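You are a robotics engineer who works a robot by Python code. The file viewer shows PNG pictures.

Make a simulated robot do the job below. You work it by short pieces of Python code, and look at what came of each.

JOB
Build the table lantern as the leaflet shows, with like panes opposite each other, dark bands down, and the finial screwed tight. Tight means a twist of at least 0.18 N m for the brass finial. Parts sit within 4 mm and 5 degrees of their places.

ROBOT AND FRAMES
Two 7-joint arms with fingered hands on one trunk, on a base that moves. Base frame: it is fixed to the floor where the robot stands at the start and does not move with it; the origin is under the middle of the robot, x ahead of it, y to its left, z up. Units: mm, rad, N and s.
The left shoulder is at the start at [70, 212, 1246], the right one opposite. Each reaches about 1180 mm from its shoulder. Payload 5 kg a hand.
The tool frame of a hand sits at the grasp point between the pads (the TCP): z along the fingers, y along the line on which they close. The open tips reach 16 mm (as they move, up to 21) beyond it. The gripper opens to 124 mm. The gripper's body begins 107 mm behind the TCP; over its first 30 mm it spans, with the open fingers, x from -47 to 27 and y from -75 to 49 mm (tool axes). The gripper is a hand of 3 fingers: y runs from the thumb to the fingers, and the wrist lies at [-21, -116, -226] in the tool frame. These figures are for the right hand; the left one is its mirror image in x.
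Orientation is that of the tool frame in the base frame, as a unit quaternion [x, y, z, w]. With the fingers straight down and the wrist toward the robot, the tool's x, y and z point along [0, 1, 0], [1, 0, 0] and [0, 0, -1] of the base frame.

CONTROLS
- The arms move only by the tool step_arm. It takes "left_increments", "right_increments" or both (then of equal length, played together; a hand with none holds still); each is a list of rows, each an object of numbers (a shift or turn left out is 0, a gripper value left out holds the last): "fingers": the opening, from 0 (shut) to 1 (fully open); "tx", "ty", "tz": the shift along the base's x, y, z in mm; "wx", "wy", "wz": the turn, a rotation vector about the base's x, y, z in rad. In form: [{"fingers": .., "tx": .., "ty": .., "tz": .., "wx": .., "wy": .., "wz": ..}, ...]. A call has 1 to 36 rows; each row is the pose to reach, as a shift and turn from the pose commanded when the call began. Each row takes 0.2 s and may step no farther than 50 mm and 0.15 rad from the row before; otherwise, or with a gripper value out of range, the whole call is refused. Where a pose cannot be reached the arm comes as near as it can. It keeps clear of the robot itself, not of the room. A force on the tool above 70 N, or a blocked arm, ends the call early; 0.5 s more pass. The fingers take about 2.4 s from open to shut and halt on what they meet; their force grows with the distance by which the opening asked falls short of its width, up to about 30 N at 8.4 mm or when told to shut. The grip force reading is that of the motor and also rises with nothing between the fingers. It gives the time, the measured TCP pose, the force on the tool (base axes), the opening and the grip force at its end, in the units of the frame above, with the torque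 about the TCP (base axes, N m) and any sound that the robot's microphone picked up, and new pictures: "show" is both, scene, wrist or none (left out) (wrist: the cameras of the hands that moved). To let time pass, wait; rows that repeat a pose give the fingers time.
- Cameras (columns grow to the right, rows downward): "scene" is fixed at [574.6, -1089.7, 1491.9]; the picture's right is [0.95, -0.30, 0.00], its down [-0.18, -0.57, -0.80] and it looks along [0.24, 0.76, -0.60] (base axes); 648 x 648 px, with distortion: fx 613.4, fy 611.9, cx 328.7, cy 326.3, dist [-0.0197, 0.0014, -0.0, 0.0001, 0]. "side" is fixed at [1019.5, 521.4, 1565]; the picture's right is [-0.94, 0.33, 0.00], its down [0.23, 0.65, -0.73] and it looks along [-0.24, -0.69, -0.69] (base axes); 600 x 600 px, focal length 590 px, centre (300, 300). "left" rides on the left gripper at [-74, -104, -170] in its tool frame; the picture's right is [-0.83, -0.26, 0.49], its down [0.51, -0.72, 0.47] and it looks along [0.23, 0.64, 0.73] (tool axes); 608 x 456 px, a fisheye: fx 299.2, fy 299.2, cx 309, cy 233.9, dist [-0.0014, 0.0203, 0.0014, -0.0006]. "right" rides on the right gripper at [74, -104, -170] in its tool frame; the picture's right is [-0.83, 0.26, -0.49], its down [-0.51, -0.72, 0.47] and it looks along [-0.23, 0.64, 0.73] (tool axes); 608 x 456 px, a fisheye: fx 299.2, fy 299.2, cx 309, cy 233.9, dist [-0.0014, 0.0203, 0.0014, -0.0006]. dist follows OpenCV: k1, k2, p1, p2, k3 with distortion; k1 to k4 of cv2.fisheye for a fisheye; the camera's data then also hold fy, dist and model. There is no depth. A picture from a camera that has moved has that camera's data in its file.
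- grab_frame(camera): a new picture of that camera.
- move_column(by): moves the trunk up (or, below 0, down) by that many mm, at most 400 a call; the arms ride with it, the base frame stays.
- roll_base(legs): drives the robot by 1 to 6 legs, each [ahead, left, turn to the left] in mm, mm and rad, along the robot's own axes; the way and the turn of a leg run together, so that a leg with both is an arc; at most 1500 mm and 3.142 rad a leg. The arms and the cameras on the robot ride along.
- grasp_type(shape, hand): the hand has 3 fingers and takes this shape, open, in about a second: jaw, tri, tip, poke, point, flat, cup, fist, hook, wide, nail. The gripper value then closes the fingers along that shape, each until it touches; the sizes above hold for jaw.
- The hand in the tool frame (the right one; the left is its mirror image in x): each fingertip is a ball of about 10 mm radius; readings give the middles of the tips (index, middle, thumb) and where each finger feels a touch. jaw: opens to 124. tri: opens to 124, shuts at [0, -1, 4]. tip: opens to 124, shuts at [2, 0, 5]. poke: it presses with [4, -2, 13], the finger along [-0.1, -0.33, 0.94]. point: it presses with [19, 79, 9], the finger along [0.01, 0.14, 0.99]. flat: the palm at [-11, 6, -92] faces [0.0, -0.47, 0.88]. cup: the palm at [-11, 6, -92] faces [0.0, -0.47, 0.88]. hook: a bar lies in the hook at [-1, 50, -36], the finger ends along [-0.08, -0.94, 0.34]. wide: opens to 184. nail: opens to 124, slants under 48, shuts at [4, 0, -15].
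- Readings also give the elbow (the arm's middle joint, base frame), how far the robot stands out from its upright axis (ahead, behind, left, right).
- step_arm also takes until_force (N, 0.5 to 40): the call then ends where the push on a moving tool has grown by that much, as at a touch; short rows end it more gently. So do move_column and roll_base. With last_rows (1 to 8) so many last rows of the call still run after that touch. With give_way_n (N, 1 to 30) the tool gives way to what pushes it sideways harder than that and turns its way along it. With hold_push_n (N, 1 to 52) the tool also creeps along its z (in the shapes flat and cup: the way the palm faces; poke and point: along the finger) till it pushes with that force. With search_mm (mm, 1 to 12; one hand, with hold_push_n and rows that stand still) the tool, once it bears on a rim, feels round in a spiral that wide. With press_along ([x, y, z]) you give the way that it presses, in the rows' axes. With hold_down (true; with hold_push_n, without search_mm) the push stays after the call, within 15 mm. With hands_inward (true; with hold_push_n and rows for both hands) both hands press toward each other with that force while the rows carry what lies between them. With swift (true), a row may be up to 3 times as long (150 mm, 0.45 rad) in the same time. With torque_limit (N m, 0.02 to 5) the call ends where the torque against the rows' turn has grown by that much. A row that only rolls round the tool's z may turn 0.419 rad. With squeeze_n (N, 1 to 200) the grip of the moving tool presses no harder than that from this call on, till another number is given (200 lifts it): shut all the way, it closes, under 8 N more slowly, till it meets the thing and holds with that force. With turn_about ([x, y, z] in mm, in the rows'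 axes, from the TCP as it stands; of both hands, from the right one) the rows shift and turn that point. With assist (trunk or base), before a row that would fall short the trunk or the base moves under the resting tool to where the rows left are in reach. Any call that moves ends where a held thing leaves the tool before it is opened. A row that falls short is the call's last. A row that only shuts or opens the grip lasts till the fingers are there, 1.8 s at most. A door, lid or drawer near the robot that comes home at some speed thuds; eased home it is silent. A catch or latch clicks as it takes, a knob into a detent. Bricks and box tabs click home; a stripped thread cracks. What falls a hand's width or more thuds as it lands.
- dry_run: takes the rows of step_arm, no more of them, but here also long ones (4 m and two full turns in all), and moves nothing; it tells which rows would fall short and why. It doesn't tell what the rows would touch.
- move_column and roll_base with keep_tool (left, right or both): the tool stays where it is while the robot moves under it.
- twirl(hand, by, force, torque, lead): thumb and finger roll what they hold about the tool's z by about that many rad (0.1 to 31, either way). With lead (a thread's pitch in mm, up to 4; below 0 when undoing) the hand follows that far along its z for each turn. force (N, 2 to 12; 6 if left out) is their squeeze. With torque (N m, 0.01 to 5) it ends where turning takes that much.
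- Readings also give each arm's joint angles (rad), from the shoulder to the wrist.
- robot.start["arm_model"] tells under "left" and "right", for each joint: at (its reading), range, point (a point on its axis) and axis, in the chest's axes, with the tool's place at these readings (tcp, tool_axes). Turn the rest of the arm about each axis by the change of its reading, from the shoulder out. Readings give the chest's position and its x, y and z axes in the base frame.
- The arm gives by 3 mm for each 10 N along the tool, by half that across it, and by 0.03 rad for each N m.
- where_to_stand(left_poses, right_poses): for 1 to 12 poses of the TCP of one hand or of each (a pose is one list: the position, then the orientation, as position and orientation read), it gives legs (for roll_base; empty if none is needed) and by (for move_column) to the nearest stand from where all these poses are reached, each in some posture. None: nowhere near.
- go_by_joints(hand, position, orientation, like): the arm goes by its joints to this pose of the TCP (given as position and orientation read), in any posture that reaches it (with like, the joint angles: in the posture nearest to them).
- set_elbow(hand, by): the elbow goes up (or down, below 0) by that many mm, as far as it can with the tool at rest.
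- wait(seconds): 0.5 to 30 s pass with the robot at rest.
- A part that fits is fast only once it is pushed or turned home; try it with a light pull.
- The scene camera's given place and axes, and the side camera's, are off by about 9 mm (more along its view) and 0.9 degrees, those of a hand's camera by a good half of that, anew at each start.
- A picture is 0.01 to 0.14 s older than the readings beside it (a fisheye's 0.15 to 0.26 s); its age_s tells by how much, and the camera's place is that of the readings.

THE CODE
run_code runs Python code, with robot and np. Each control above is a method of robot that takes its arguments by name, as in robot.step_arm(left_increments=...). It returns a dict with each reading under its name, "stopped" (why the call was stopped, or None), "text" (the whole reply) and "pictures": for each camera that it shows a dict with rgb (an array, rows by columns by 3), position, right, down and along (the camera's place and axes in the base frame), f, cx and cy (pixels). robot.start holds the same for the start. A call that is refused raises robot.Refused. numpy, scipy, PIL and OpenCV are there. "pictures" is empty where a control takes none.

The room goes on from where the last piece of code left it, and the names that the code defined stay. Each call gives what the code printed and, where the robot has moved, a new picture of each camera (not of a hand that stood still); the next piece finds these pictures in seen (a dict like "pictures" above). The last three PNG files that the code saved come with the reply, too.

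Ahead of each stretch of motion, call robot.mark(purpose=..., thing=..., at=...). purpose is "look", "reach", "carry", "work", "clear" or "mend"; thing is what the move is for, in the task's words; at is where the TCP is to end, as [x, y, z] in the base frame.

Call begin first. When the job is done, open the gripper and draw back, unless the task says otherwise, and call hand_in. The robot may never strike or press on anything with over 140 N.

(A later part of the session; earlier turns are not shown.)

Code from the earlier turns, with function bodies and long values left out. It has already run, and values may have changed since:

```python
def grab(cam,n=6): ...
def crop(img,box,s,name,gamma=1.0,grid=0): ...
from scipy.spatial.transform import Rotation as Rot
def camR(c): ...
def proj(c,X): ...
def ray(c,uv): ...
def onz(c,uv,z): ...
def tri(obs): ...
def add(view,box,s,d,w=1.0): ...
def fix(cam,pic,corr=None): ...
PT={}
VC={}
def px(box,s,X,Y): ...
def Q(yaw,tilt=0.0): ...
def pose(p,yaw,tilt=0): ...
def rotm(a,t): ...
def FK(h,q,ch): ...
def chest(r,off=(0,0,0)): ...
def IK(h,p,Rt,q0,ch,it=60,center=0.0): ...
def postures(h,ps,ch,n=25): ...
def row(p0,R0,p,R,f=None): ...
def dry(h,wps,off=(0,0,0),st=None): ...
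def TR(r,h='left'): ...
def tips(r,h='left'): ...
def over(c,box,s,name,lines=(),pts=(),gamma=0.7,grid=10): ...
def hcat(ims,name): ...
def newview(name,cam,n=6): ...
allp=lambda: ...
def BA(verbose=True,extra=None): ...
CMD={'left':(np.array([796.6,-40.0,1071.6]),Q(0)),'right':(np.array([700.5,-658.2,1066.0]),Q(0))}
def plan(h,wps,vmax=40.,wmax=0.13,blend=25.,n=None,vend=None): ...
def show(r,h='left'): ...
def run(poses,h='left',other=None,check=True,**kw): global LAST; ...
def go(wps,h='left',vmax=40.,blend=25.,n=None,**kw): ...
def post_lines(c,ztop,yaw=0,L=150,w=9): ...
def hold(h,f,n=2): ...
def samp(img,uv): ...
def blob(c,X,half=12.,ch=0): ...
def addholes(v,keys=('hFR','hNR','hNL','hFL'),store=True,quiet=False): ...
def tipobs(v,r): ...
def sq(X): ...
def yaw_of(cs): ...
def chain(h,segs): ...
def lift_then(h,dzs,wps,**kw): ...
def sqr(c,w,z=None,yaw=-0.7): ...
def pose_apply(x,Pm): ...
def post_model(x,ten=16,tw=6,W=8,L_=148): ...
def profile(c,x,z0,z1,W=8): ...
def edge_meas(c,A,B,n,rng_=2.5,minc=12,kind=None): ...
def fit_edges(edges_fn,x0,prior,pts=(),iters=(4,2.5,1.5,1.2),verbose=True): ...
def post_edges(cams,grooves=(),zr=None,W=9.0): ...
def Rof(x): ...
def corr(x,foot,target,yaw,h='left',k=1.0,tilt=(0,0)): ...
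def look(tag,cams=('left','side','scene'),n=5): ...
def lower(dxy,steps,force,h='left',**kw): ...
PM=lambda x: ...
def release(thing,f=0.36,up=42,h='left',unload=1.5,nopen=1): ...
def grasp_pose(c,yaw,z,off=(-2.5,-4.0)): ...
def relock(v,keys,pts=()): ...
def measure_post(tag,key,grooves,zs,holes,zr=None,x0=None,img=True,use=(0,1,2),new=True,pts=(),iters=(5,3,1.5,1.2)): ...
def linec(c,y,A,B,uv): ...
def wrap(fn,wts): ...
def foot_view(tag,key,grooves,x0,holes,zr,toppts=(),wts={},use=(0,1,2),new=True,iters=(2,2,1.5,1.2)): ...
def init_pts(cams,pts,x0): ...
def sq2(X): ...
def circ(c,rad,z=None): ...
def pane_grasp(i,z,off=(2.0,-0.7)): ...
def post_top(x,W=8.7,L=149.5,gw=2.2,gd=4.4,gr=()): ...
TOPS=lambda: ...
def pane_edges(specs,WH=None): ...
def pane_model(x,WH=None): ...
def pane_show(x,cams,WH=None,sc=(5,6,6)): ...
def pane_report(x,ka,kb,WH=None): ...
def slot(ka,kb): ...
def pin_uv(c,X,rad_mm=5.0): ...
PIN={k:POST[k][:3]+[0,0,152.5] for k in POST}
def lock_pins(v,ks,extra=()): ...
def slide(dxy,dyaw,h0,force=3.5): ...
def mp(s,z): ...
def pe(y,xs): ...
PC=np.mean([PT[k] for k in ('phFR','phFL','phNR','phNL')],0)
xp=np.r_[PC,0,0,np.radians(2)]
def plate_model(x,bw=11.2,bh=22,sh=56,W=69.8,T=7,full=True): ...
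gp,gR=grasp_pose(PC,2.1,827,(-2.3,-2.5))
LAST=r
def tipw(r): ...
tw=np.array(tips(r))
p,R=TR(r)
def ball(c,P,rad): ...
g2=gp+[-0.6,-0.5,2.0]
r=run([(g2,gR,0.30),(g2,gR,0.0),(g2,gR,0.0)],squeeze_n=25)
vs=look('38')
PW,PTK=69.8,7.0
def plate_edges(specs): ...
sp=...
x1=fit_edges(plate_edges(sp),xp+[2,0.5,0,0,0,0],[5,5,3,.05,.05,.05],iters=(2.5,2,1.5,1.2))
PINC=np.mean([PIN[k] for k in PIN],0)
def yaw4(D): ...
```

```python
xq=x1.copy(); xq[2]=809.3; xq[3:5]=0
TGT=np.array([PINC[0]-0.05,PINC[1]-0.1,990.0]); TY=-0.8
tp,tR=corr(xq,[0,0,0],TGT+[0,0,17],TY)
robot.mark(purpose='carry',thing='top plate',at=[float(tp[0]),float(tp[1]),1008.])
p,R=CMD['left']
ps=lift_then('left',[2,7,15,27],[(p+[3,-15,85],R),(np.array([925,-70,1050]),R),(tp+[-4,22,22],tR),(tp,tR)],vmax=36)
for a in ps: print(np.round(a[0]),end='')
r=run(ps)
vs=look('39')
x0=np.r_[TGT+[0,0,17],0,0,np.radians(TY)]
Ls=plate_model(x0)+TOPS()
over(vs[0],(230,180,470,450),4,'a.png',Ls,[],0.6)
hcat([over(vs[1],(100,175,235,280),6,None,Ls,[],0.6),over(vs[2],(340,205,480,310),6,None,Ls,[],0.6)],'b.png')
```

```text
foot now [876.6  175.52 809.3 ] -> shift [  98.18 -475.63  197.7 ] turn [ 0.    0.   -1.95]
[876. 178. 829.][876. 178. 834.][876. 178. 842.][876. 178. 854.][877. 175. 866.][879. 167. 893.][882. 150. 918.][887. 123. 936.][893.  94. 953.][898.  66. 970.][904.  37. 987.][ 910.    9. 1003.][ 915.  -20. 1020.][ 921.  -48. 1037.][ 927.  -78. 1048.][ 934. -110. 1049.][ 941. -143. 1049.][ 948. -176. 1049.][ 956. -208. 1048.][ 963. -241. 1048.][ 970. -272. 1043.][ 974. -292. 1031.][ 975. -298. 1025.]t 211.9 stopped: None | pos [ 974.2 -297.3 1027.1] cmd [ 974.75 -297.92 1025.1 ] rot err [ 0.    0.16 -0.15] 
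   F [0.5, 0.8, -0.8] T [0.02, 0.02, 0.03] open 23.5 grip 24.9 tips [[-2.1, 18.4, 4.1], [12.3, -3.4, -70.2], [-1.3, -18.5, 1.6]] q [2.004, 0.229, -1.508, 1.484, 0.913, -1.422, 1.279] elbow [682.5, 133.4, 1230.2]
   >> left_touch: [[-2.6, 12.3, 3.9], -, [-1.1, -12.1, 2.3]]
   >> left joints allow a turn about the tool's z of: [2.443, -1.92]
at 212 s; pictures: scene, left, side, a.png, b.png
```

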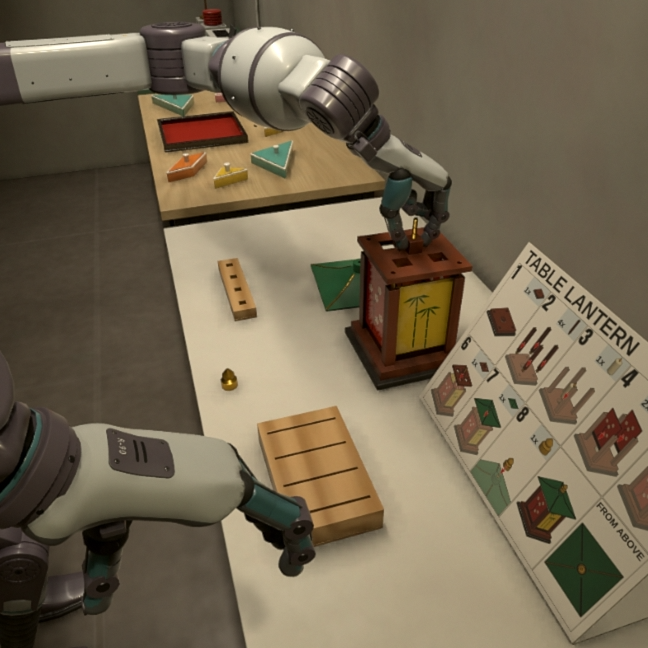

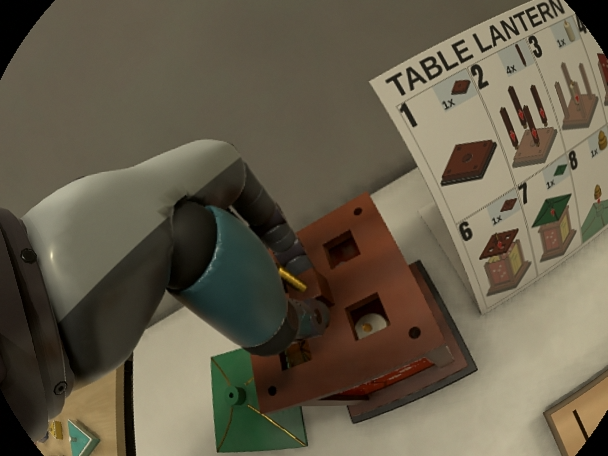

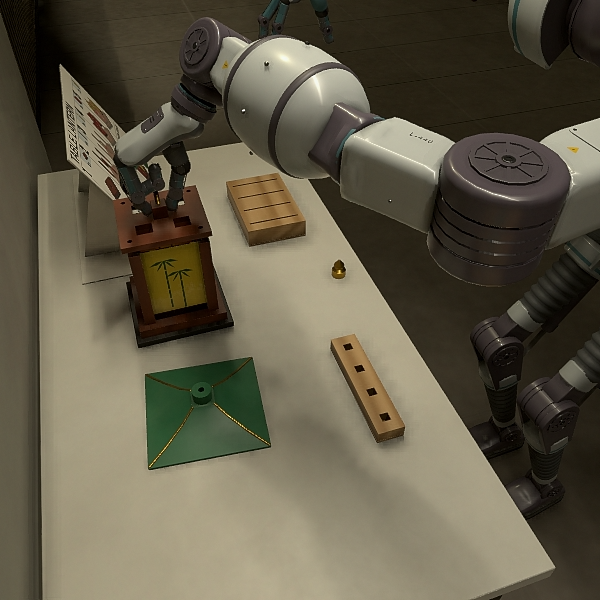

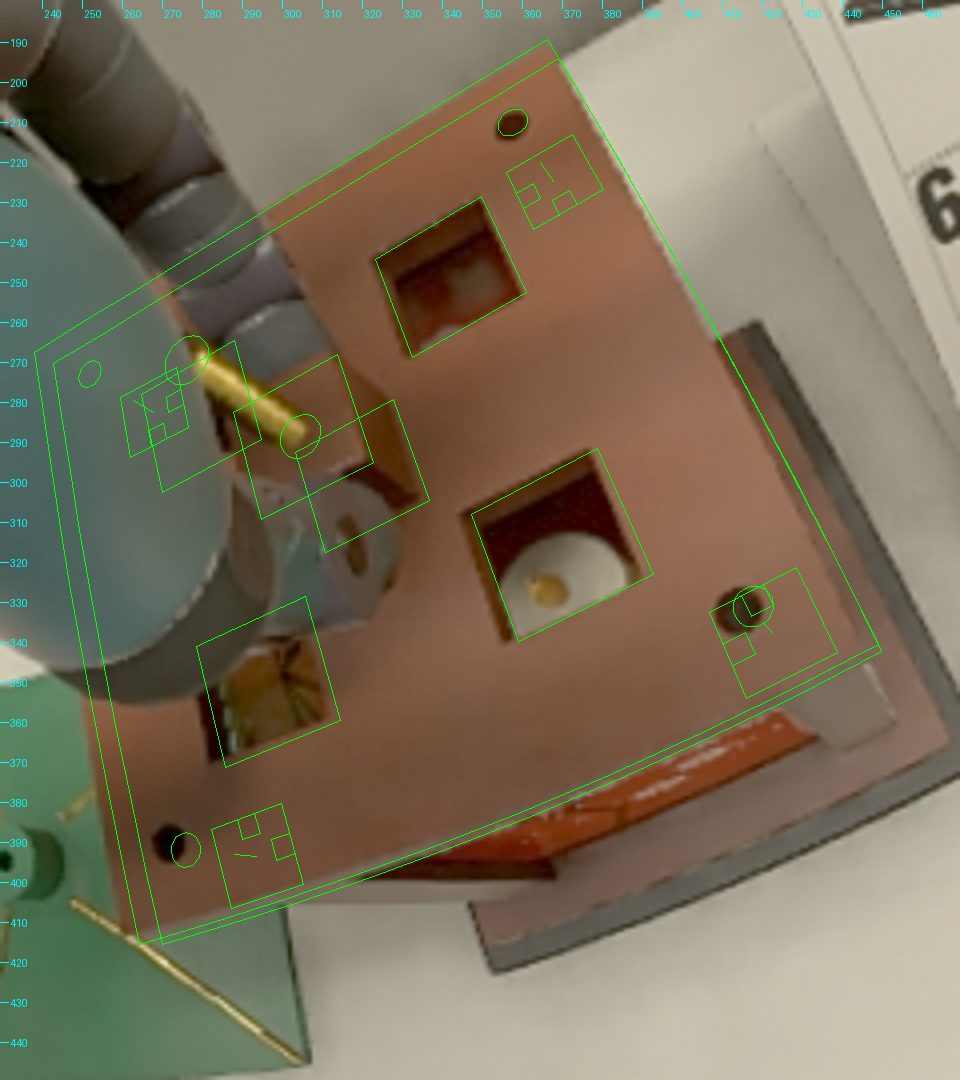

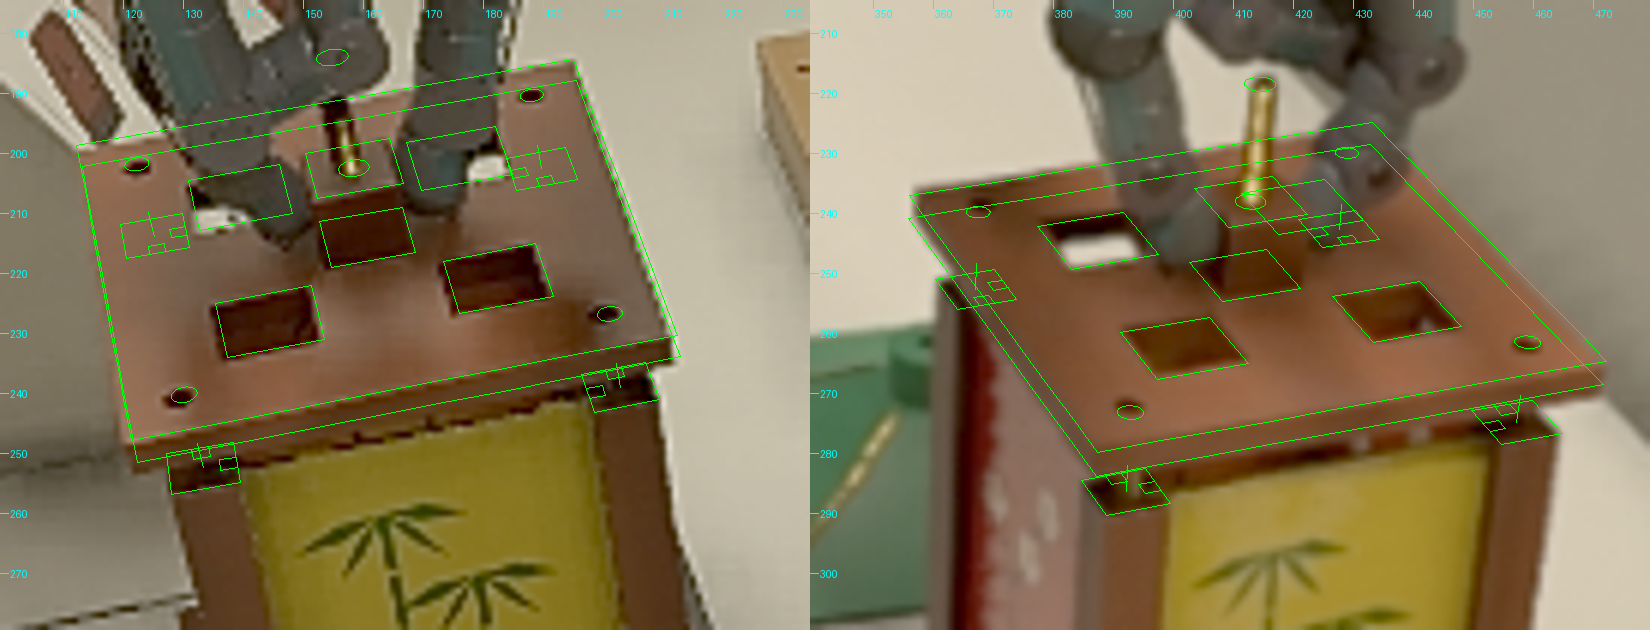

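```python
def fixed_specs(vs):
    return [(vs[1],{'F':(0.03,0.97),'L':(0.03,0.97),'Lt':(0.03,0.97),'R':(0.03,0.12),'N':(0.03,0.97)},[(1,1),(-1,1)],1.0),
            (vs[2],{'F':(0.03,0.75),'R':(0.03,0.97),'Rt':(0.03,0.97),'L':(0.03,0.3),'N':(0.03,0.97),'Nt':(0.03,0.97)},[(1,-1),(-1,-1),(-1,1)],1.0)]
xf=fit_edges(plate_edges(fixed_specs(vs)),x0+[0.5,1,0,0,0,0],[5,5,5,.05,.05,.05],iters=(1.8,1.5,1.2))
hs=[(vs[0],{'F':(0.03,0.45),'R':(0.03,0.97),'N':(0.03,0.97),'L':(0.03,0.2)},[(1,-1),(-1,-1)],1.0)]
xh=fit_edges(plate_edges(hs),xf,[5,5,5,.05,.05,.05],iters=(3,2,1.5,1.2))
Ls=plate_model(xf)+TOPS()
over(vs[1],(100,175,235,280),10,'a.png',Ls,[],0.6)
over(vs[2],(340,205,480,310),10,'b.png',Ls,[],0.6)
print([k for k in PT])
```

```text
fit [ 975.61 -299.27 1006.64] tilt/yaw deg [ 0.11  0.9  -1.58] shape [] | sd [0.09 0.12 0.07] [0.08 0.08 0.11]
  edge res [(0, 13, -0.17, 0.18), (1, 11, 1.27, 0.2), (2, 22, -0.07, 0.13), (3, 24, -0.05, 0.13), (4, 24, -0.16, 0.05), (5, 6, -0.13, 0.08), (6, 6, 0.04, 0.06), (7, 6, -0.17, 0.12), (8, 6, -0.4, 0.06), (9, 6, 0.28, 0.1), (10, 6, -0.35, 0.07), (11, 24, 0.05, 0.13), (13, 24, -0.09, 0.15), (14, 24, 0.05, 0.1), (15, 23, 0.78, 0.27), (16, 3, 0.93, 0.79), (17, 6, -0.17, 0.07), (18, 6, -0.1, 0.08), (19, 6, -0.06, 0.11), (20, 6, 0.15, 0.1), (21, 6, -0.26, 0.07), (22, 6, -0.01, 0.05), (23, 6, -0.12, 0.14), (24, 6, 0.21, 0.08), (26, 6, -0.11, 0.22), (27, 6, -0.2, 0.1), (28, 6, -0.19, 0.41)]
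fit [ 974.84 -298.85 1007.82] tilt/yaw deg [ 0.37  0.48 -1.61] shape [] | sd [0.17 0.08 0.19] [0.27 0.21 0.12]
  edge res [(0, 24, 0.07, 0.08), (1, 23, 0.2, 0.2), (2, 15, 0.71, 0.49), (3, 24, -0.01, 0.15), (4, 6, -0.58, 0.1), (5, 6, 0.49, 0.74), (6, 6, -0.41, 0.07), (8, 6, 0.57, 0.09), (9, 6, -0.34, 0.13)]
['hFR', 'hNR', 'hNL', 'hFL', 'hC', 'bFR', 'bNR', 'bNL', 'bFL', 'tbNL', 'tbNR', 'rNL', 'rFL', 'rFR', 'rNR', 'rH', 'phFR', 'cT', 'phNR', 'phNL', 'phFL', 'pFR', 'pNR', 'pNL', 'pFL', 'stud', 'P4', 'P3', 'P2', 'P1', 'g1N', 'g1F', 'g2N', 'g2F', 'g3N', 'g3F', 'g4N', 'g4F', 'kNL', 'kNR', 'tkNR', 'kFL', 'tkNL']
at 212 s; pictures: a.png, b.png
```

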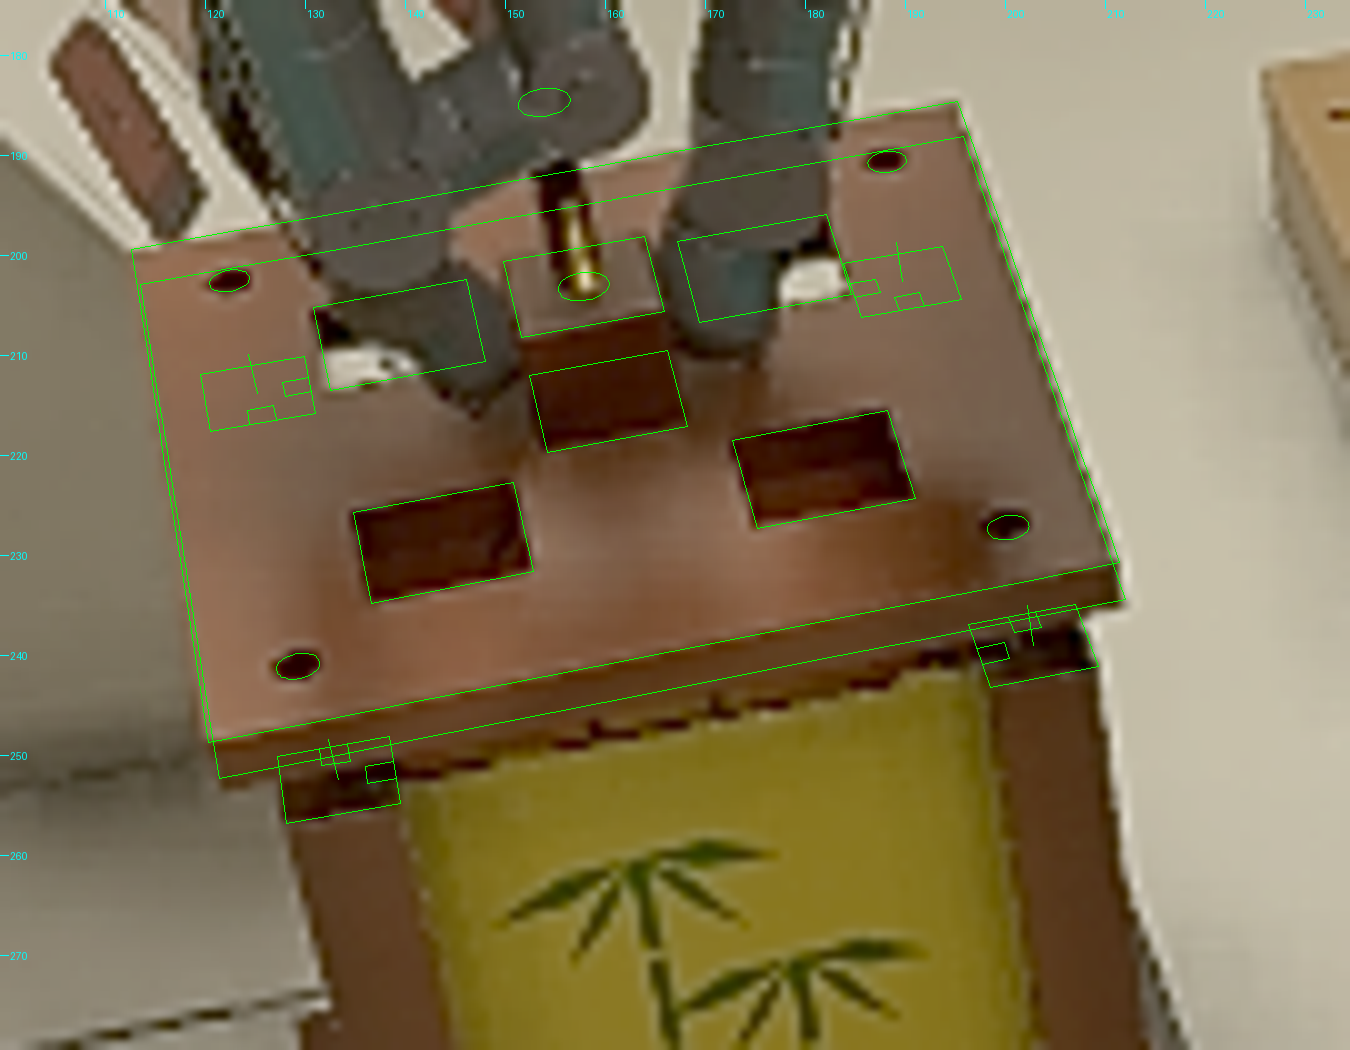

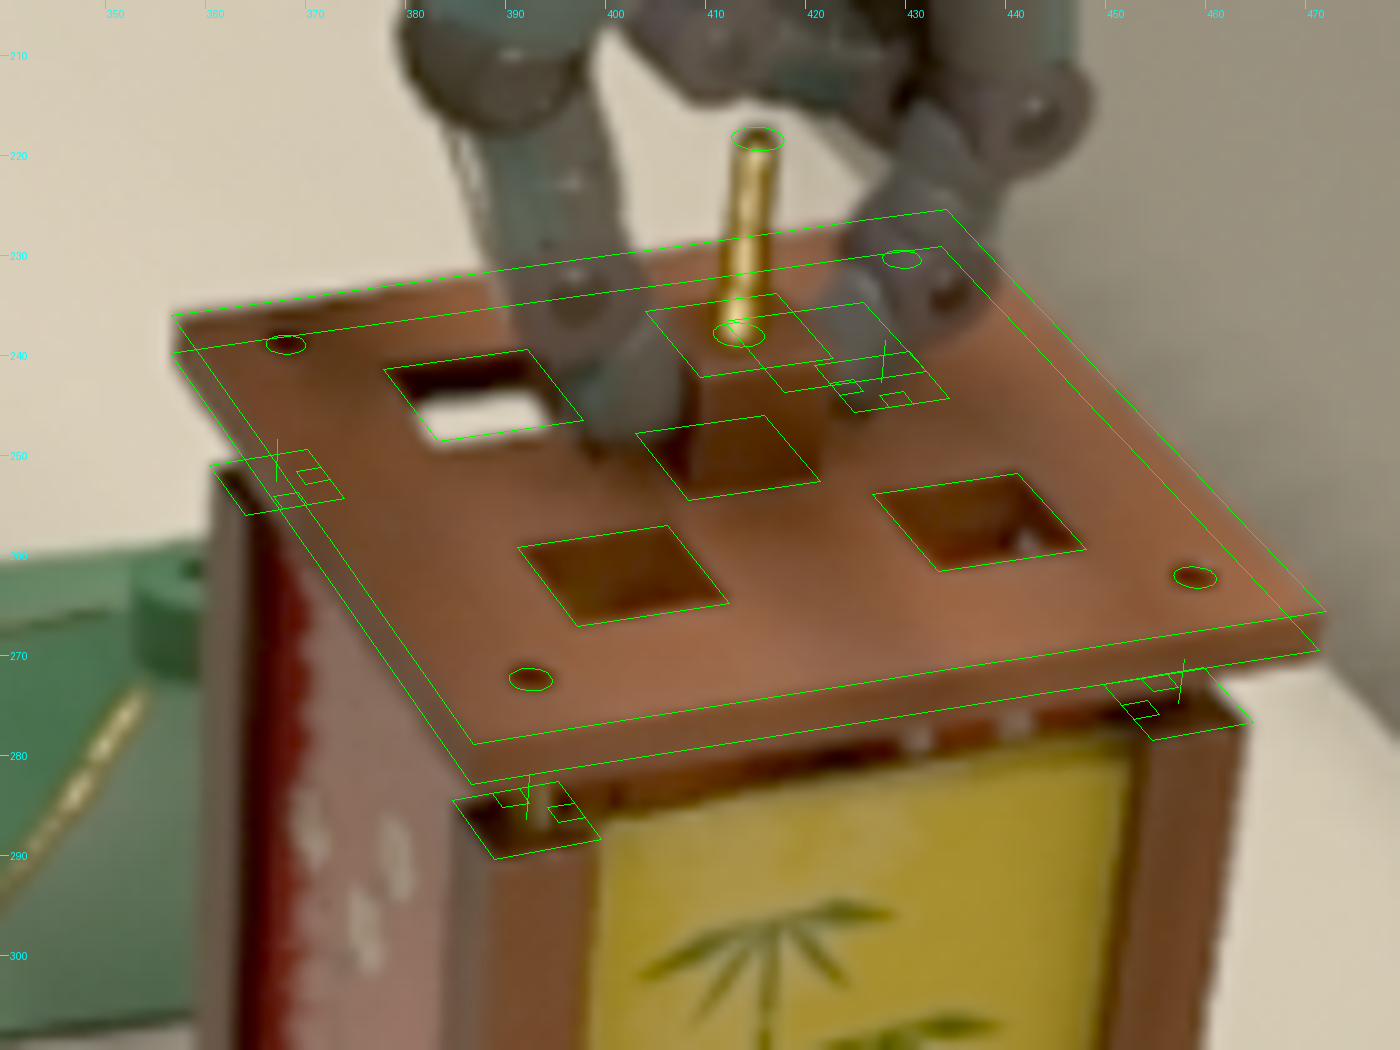

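```python
PTK=8.5
xa=xf.copy(); xa[0]=975.5; xa[1]=-299.2; xa[3:5]=np.radians([0.15,0.8])
tp,tR=corr(xa,[0,0,0],np.r_[TGT[:2],xa[2]],TY)
z0=TR(LAST)[0][2]
ds=[1,3,4.5,5.5,6.5,7.5,8.5,9.5,11,12.5,14,15.5,17,18.5,20]
r=run([(tp+[0,0,-d],tR,0.0) for d in ds],until_force=5)
print('down',z0-TR(r)[0][2])
vs=look('40')
x0=np.r_[TGT[:2],xa[2]-(z0-TR(r)[0][2]),0,0,np.radians(TY)]
xf=fit_edges(plate_edges(fixed_specs(vs)),x0,[5,5,5,.05,.05,.05],iters=(2.5,1.8,1.5,1.2))
Ls=plate_model(xf,T=8.5)
over(vs[1],(100,175,235,280),10,'a.png',Ls,[],0.6)
over(vs[2],(340,205,480,310),10,'b.png',Ls,[],0.6)
```

```text
foot now [ 975.5  -299.2  1006.64] -> shift [-0.72 -0.91  0.  ] turn [-0.14 -0.8   0.78]
t 215.3 stopped: stopped in row 15 (left hand): the force on the tool changed by as much as was asked; the commanded pose now lies on the row's line, as far along as the tool got | pos [ 972.9 -299.7 1012.2] cmd [ 972.9 -299.7 1012.2] rot err [0. 0. 0.] 
   F [0.2, -0.6, 0.0] T [0.0, 0.0, 0.03] open 23.6 grip 24.7 tips [[-2.1, 18.4, 4.1], [12.3, -3.4, -70.2], [-1.3, -18.5, 1.6]] q [1.983, 0.23, -1.513, 1.496, 0.878, -1.419, 1.311] elbow [685.8, 131.7, 1220.4]
   >> left_touch: [[-2.7, 11.7, 4.0], -, [-0.2, -11.5, 2.8]]
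   >> left joints allow a turn about the tool's z of: [2.618, -1.92]
   >> stopped in row 15 (left hand): the force on the tool changed by as much as was asked; the commanded pose now lies on the row's line, as far along as the tool got
down 14.899999999999864
fit [ 974.43 -300.95  992.85] tilt/yaw deg [-0.12  0.12 -0.75] shape [] | sd [0.09 0.11 0.07] [0.07 0.09 0.11]
  edge res [(0, 10, -0.08, 0.14), (1, 20, 0.38, 0.11), (2, 24, -0.1, 0.16), (3, 24, -0.04, 0.09), (4, 24, -0.14, 0.07), (5, 6, 0.14, 0.08), (6, 6, -0.3, 0.09), (7, 6, -0.29, 0.05), (8, 6, 0.33, 0.11), (9, 6, -0.19, 0.15), (10, 24, 0.14, 0.04), (11, 10, -0.61, 0.18), (12, 23, 0.01, 0.13), (13, 24, -0.03, 0.09), (14, 22, 0.39, 0.45), (16, 6, -0.32, 0.06), (17, 6, -0.0, 0.09), (18, 6, -0.29, 0.06), (19, 6, 0.19, 0.06), (20, 6, -0.25, 0.04), (21, 6, -0.05, 0.08), (22, 6, -0.13, 0.14), (23, 6, 0.19, 0.08), (24, 3, -0.14, 0.41), (25, 6, 0.05, 0.08), (26, 6, -0.15, 0.07), (27, 6, 0.25, 0.2)]
at 215 s; pictures: scene, left, side, a.png, b.png
```

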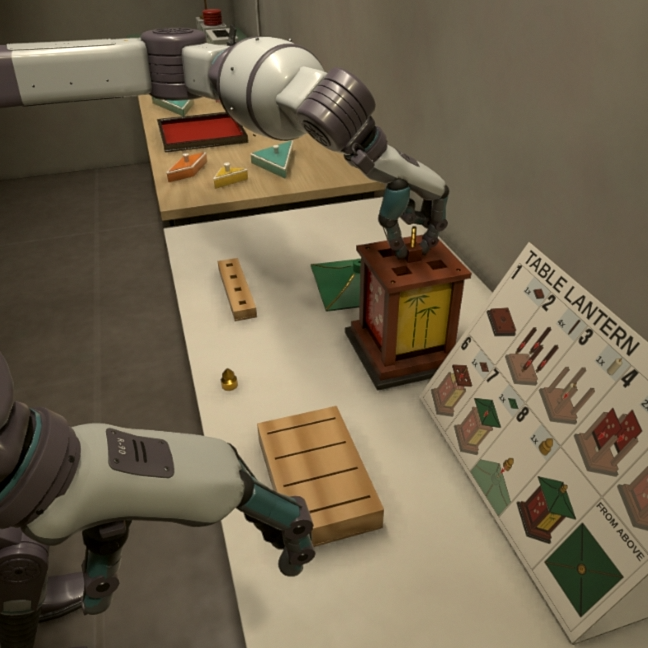

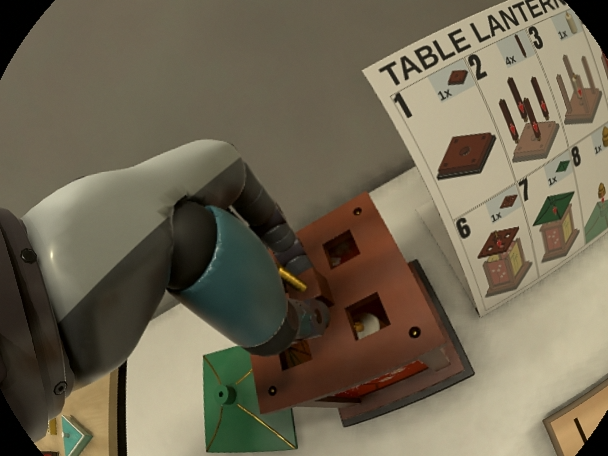

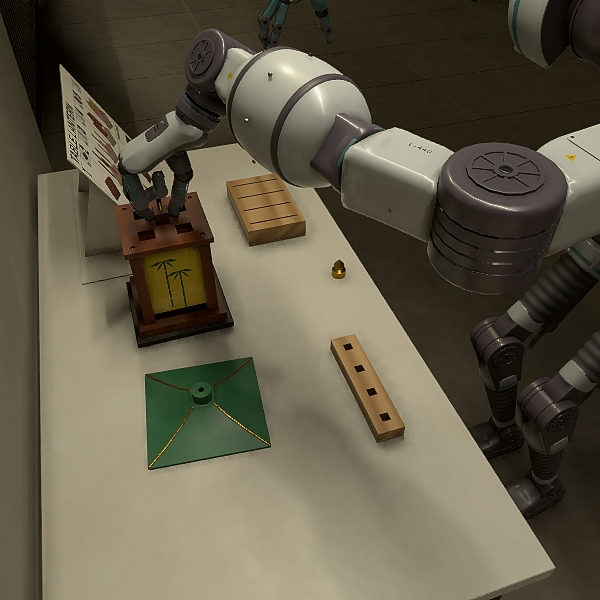

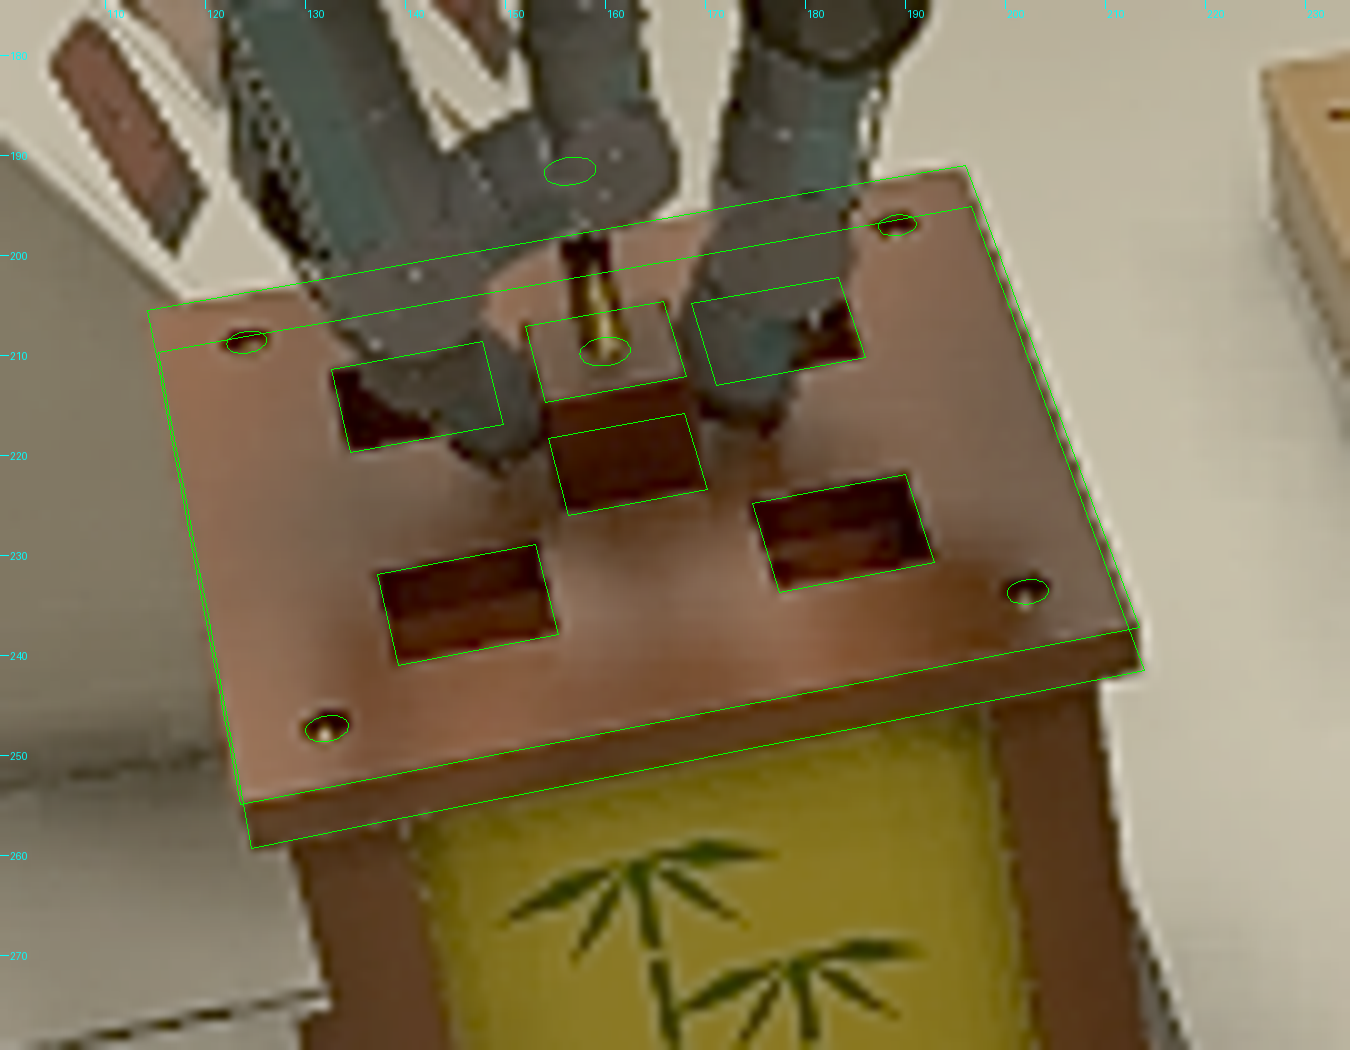

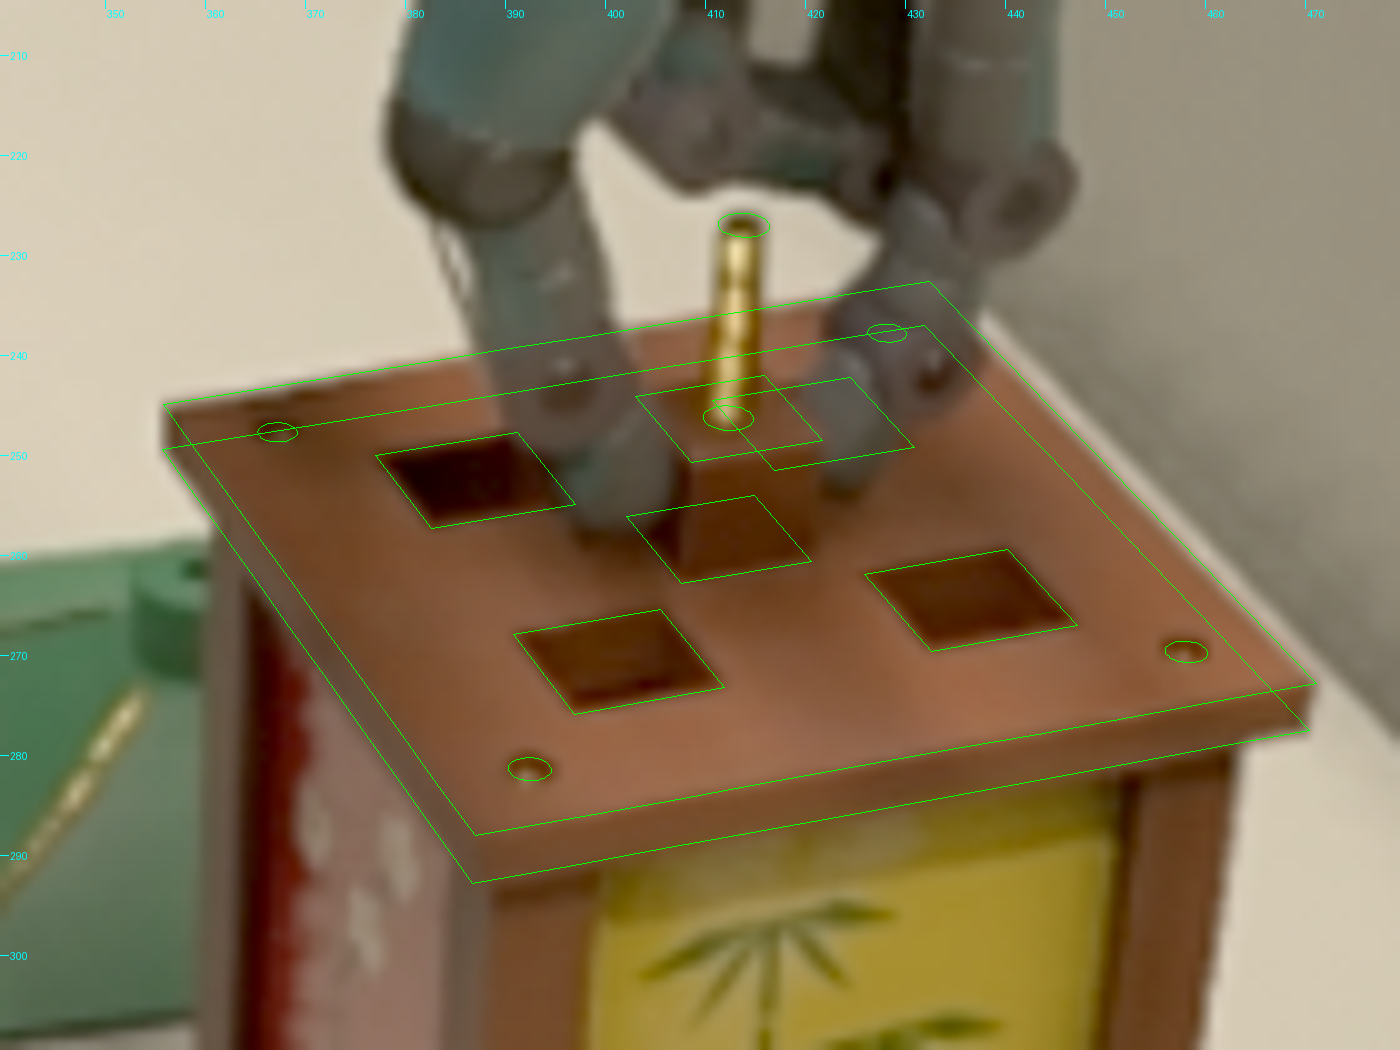

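```python
XP=xf.copy()
RC=np.mean([PT[k] for k in('rNL','rFL','rFR','rNR')],0); print(RC,PT['rH'],yaw4({k[1:]:PT[k] for k in('rNL','rFL','rFR','rNR')}))
def dense(c): return np.vstack([np.linspace(a,b,10) for a,b in zip(c[:-1],c[1:])])
def roof_model(x,W=89.2,kr=14.5,kt=46.5,kb=31,hr=4.5,T=3):
    Z=np.zeros(3)
    L=[dense(sqr(Z,W,0,0)),dense(sqr(Z,W,-T,0)),circ(Z,kr,kt),circ(Z,kr,kb),circ(Z,hr,kt)]
    return [pose_apply(x,l) for l in L]
xr=np.r_[RC,0,0,np.radians(-7)]
Ls=roof_model(xr)
def bbx(c,Ls,m=8):
    u=proj(c,np.vstack(Ls)); return (int(u[:,0].min()-m),int(u[:,1].min()-m),int(u[:,0].max()+m),int(u[:,1].max()+m))
over(vs[1],bbx(vs[1],Ls),8,'a.png',Ls,[],0.6)
hcat([over(VC[k],bbx(VC[k],Ls[2:],10),10,None,Ls,[],0.6) for k in('left36','left37','side40')],'b.png')
over(VC['left37'],(380,20,608,205),6,'c.png',Ls,[],0.6)
```

```text
[980.37 -56.09 803.62] [980.48 -56.03 850.12] -7.024897922369932
at 215 s; pictures: a.png, b.png, c.png
```

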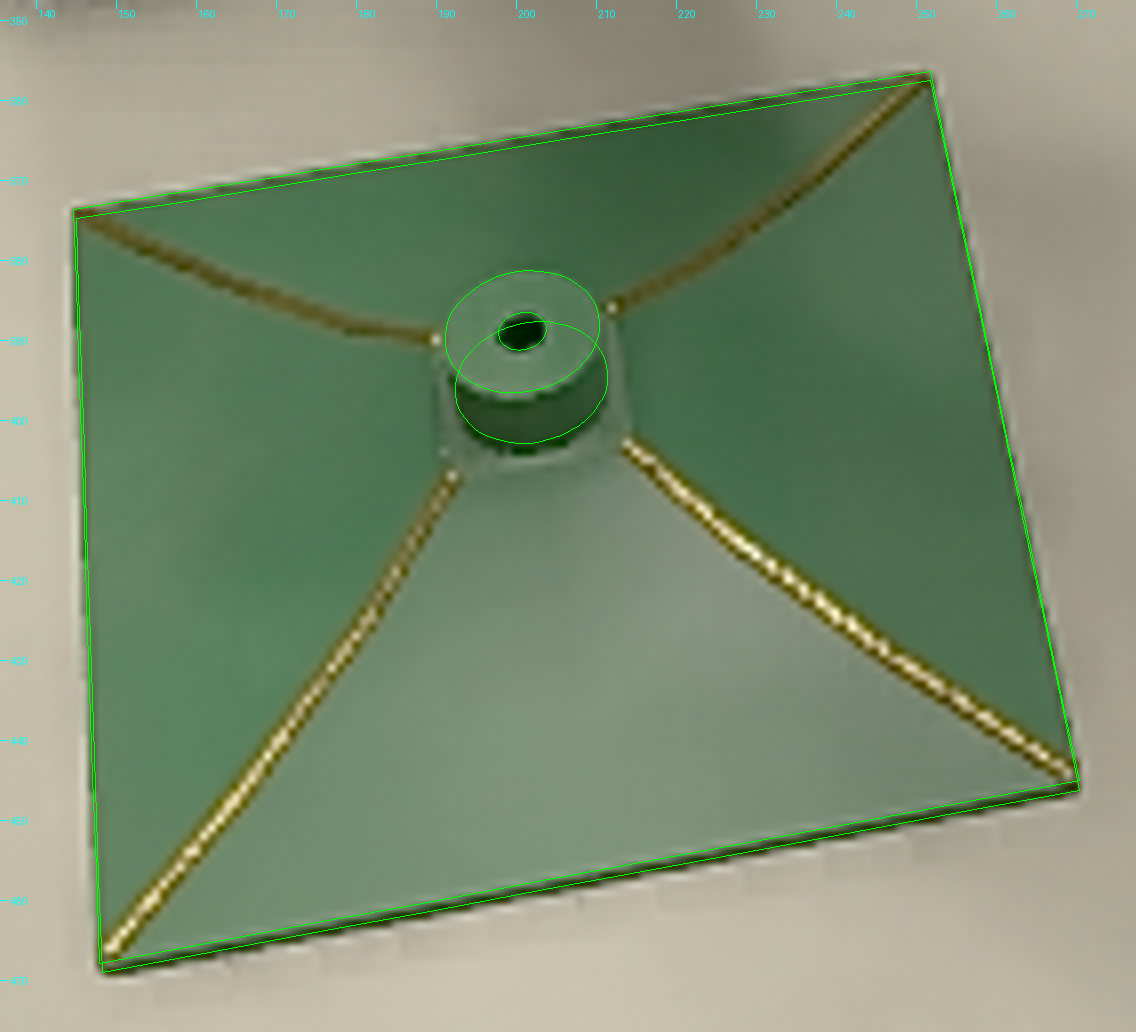

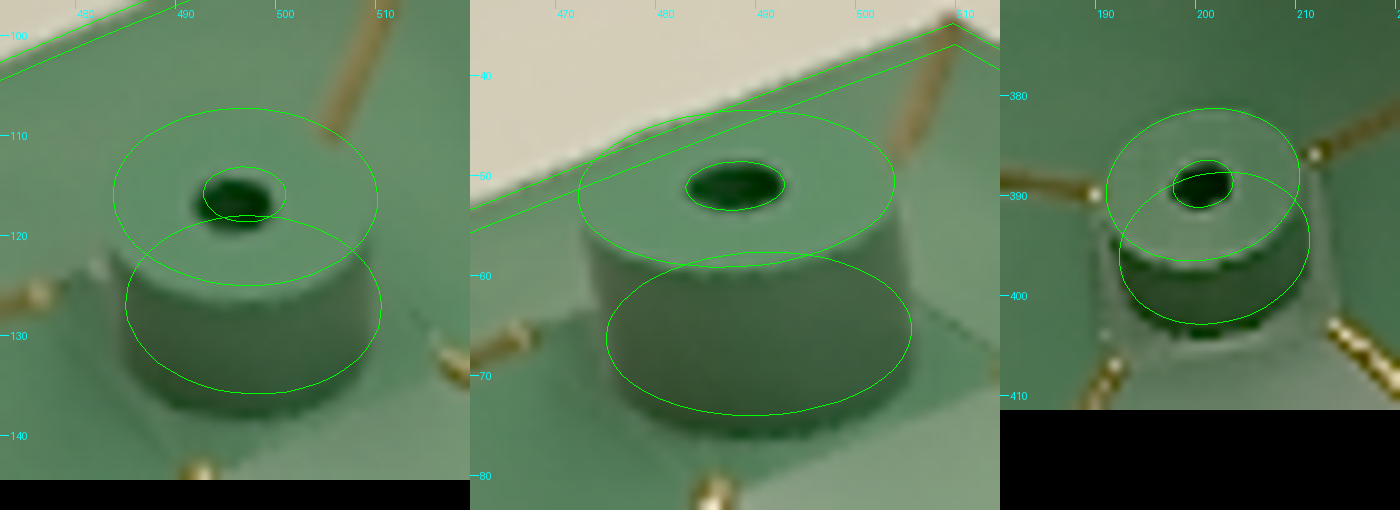

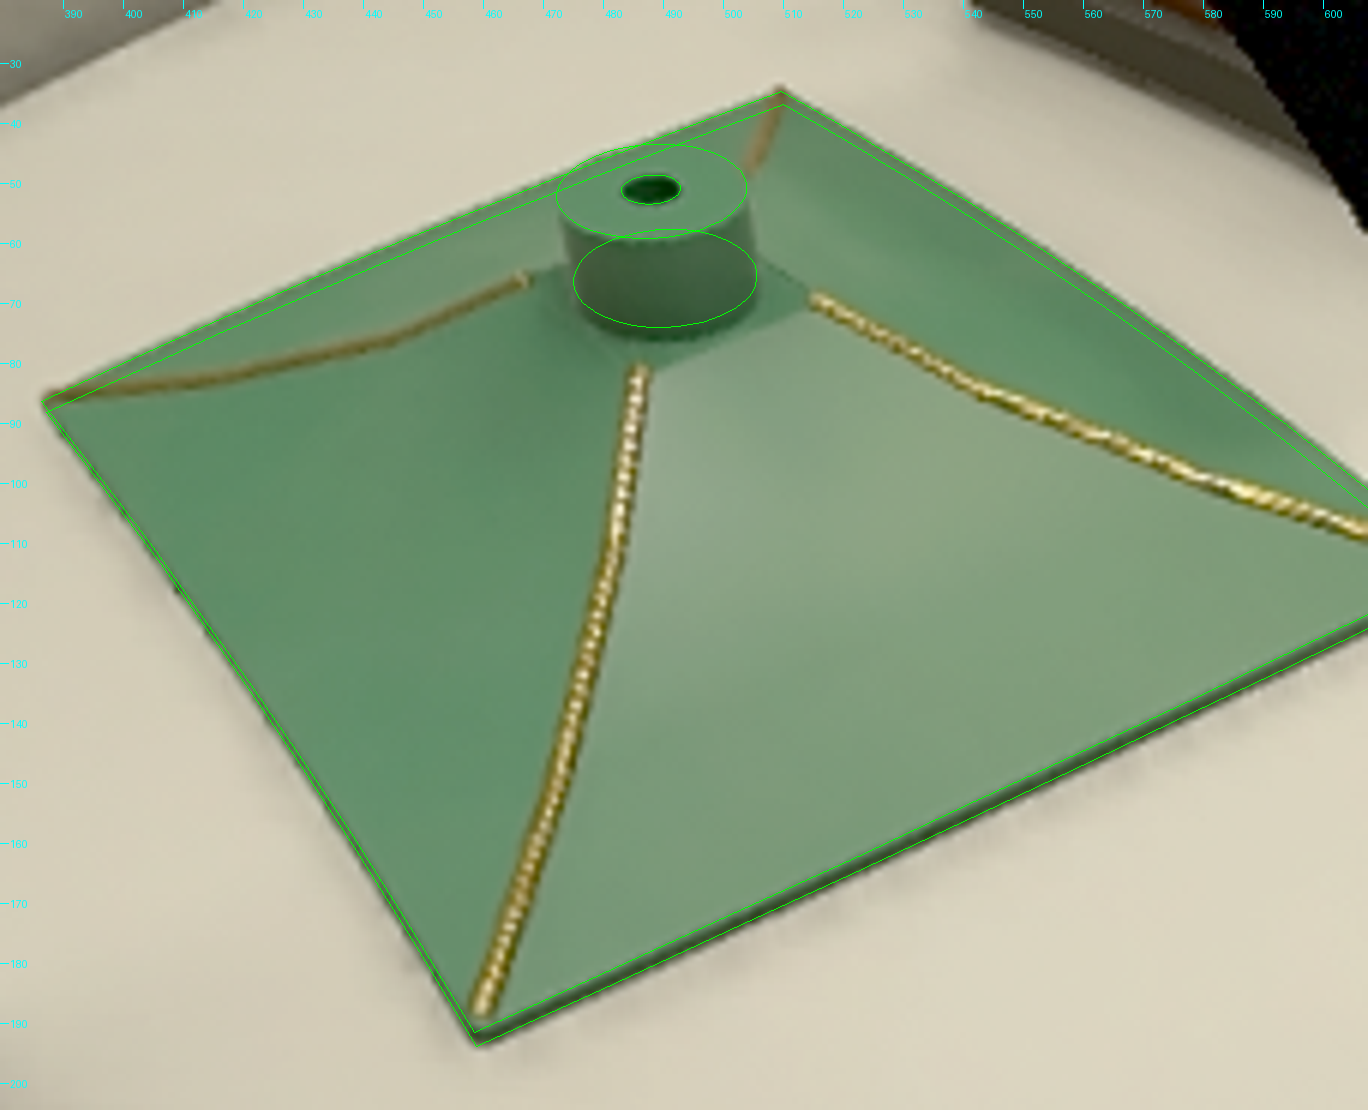

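```python
r=release('top plate',f=0.38,up=34,unload=0.3)
gp,gR=grasp_pose(PT['rH'],-7.0,845.5,(-1.8,0.4))
robot.mark(purpose='reach',thing='roof',at=list(map(float,gp)))
p,R=CMD['left']
r=go([(p+[0,45,14],R,0.40),(np.array([gp[0]-2,-135,1030]),gR,0.42),(gp+[0,-4,70],gR,0.42),(gp+[0,0,30],gR,0.42),(gp,gR,0.42)],vmax=36)
vs=look('41')
Ls=roof_model(xr,kr=15,kb=28.6,T=4)
tw=np.array(tips(r)); print(tw-PT['rH'])
hcat([over(vs[0],(240,220,400,380),5,None,Ls+[ball(vs[0],t,9) for t in tw[[0,2]]],tw,0.6),over(vs[1],(160,350,250,440),8,None,Ls+[ball(vs[1],t,9) for t in tw[[0,2]]],tw,0.6)],'a.png')
```

```text
t 218.0 stopped: None | pos [ 973.8 -298.7 1046.6] cmd [ 972.9 -299.7 1046.2] rot err [0. 0. 0.] 
   F [0.3, 0.2, -0.2] T [0.01, 0.0, -0.02] open 45.3 grip 0.0 tips [[0.1, 34.0, 5.1], [13.3, -4.1, -56.9], [0.4, -33.2, 4.1]] q [2.011, 0.227, -1.48, 1.492, 0.906, -1.45, 1.285] elbow [688.8, 132.6, 1231.5]
   >> left joints allow a turn about the tool's z of: [2.618, -1.92]
t 221.0 stopped: None | pos [979.7 -53.8 844.4] cmd [980.31 -54.2  845.5 ] rot err [-0.09 -0.08  0.35] 
   F [0.5, -0.2, -0.5] T [0.01, -0.01, -0.03] open 48.7 grip 0.0 tips [[0.0, 35.2, 4.6], [13.3, -4.1, -56.9], [0.5, -35.7, 3.7]] q [1.772, 0.665, -1.564, 1.635, 0.791, -1.051, 1.063] elbow [595.5, 326.5, 1138.7]
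   >> left joints allow a turn about the tool's z of: [3.316, -2.443]
[[ 34.19  -1.85 -10.27]
 [ -3.39  16.    51.16]
 [-36.18   6.85  -9.47]]
at 221 s; pictures: scene, left, side, a.png
```

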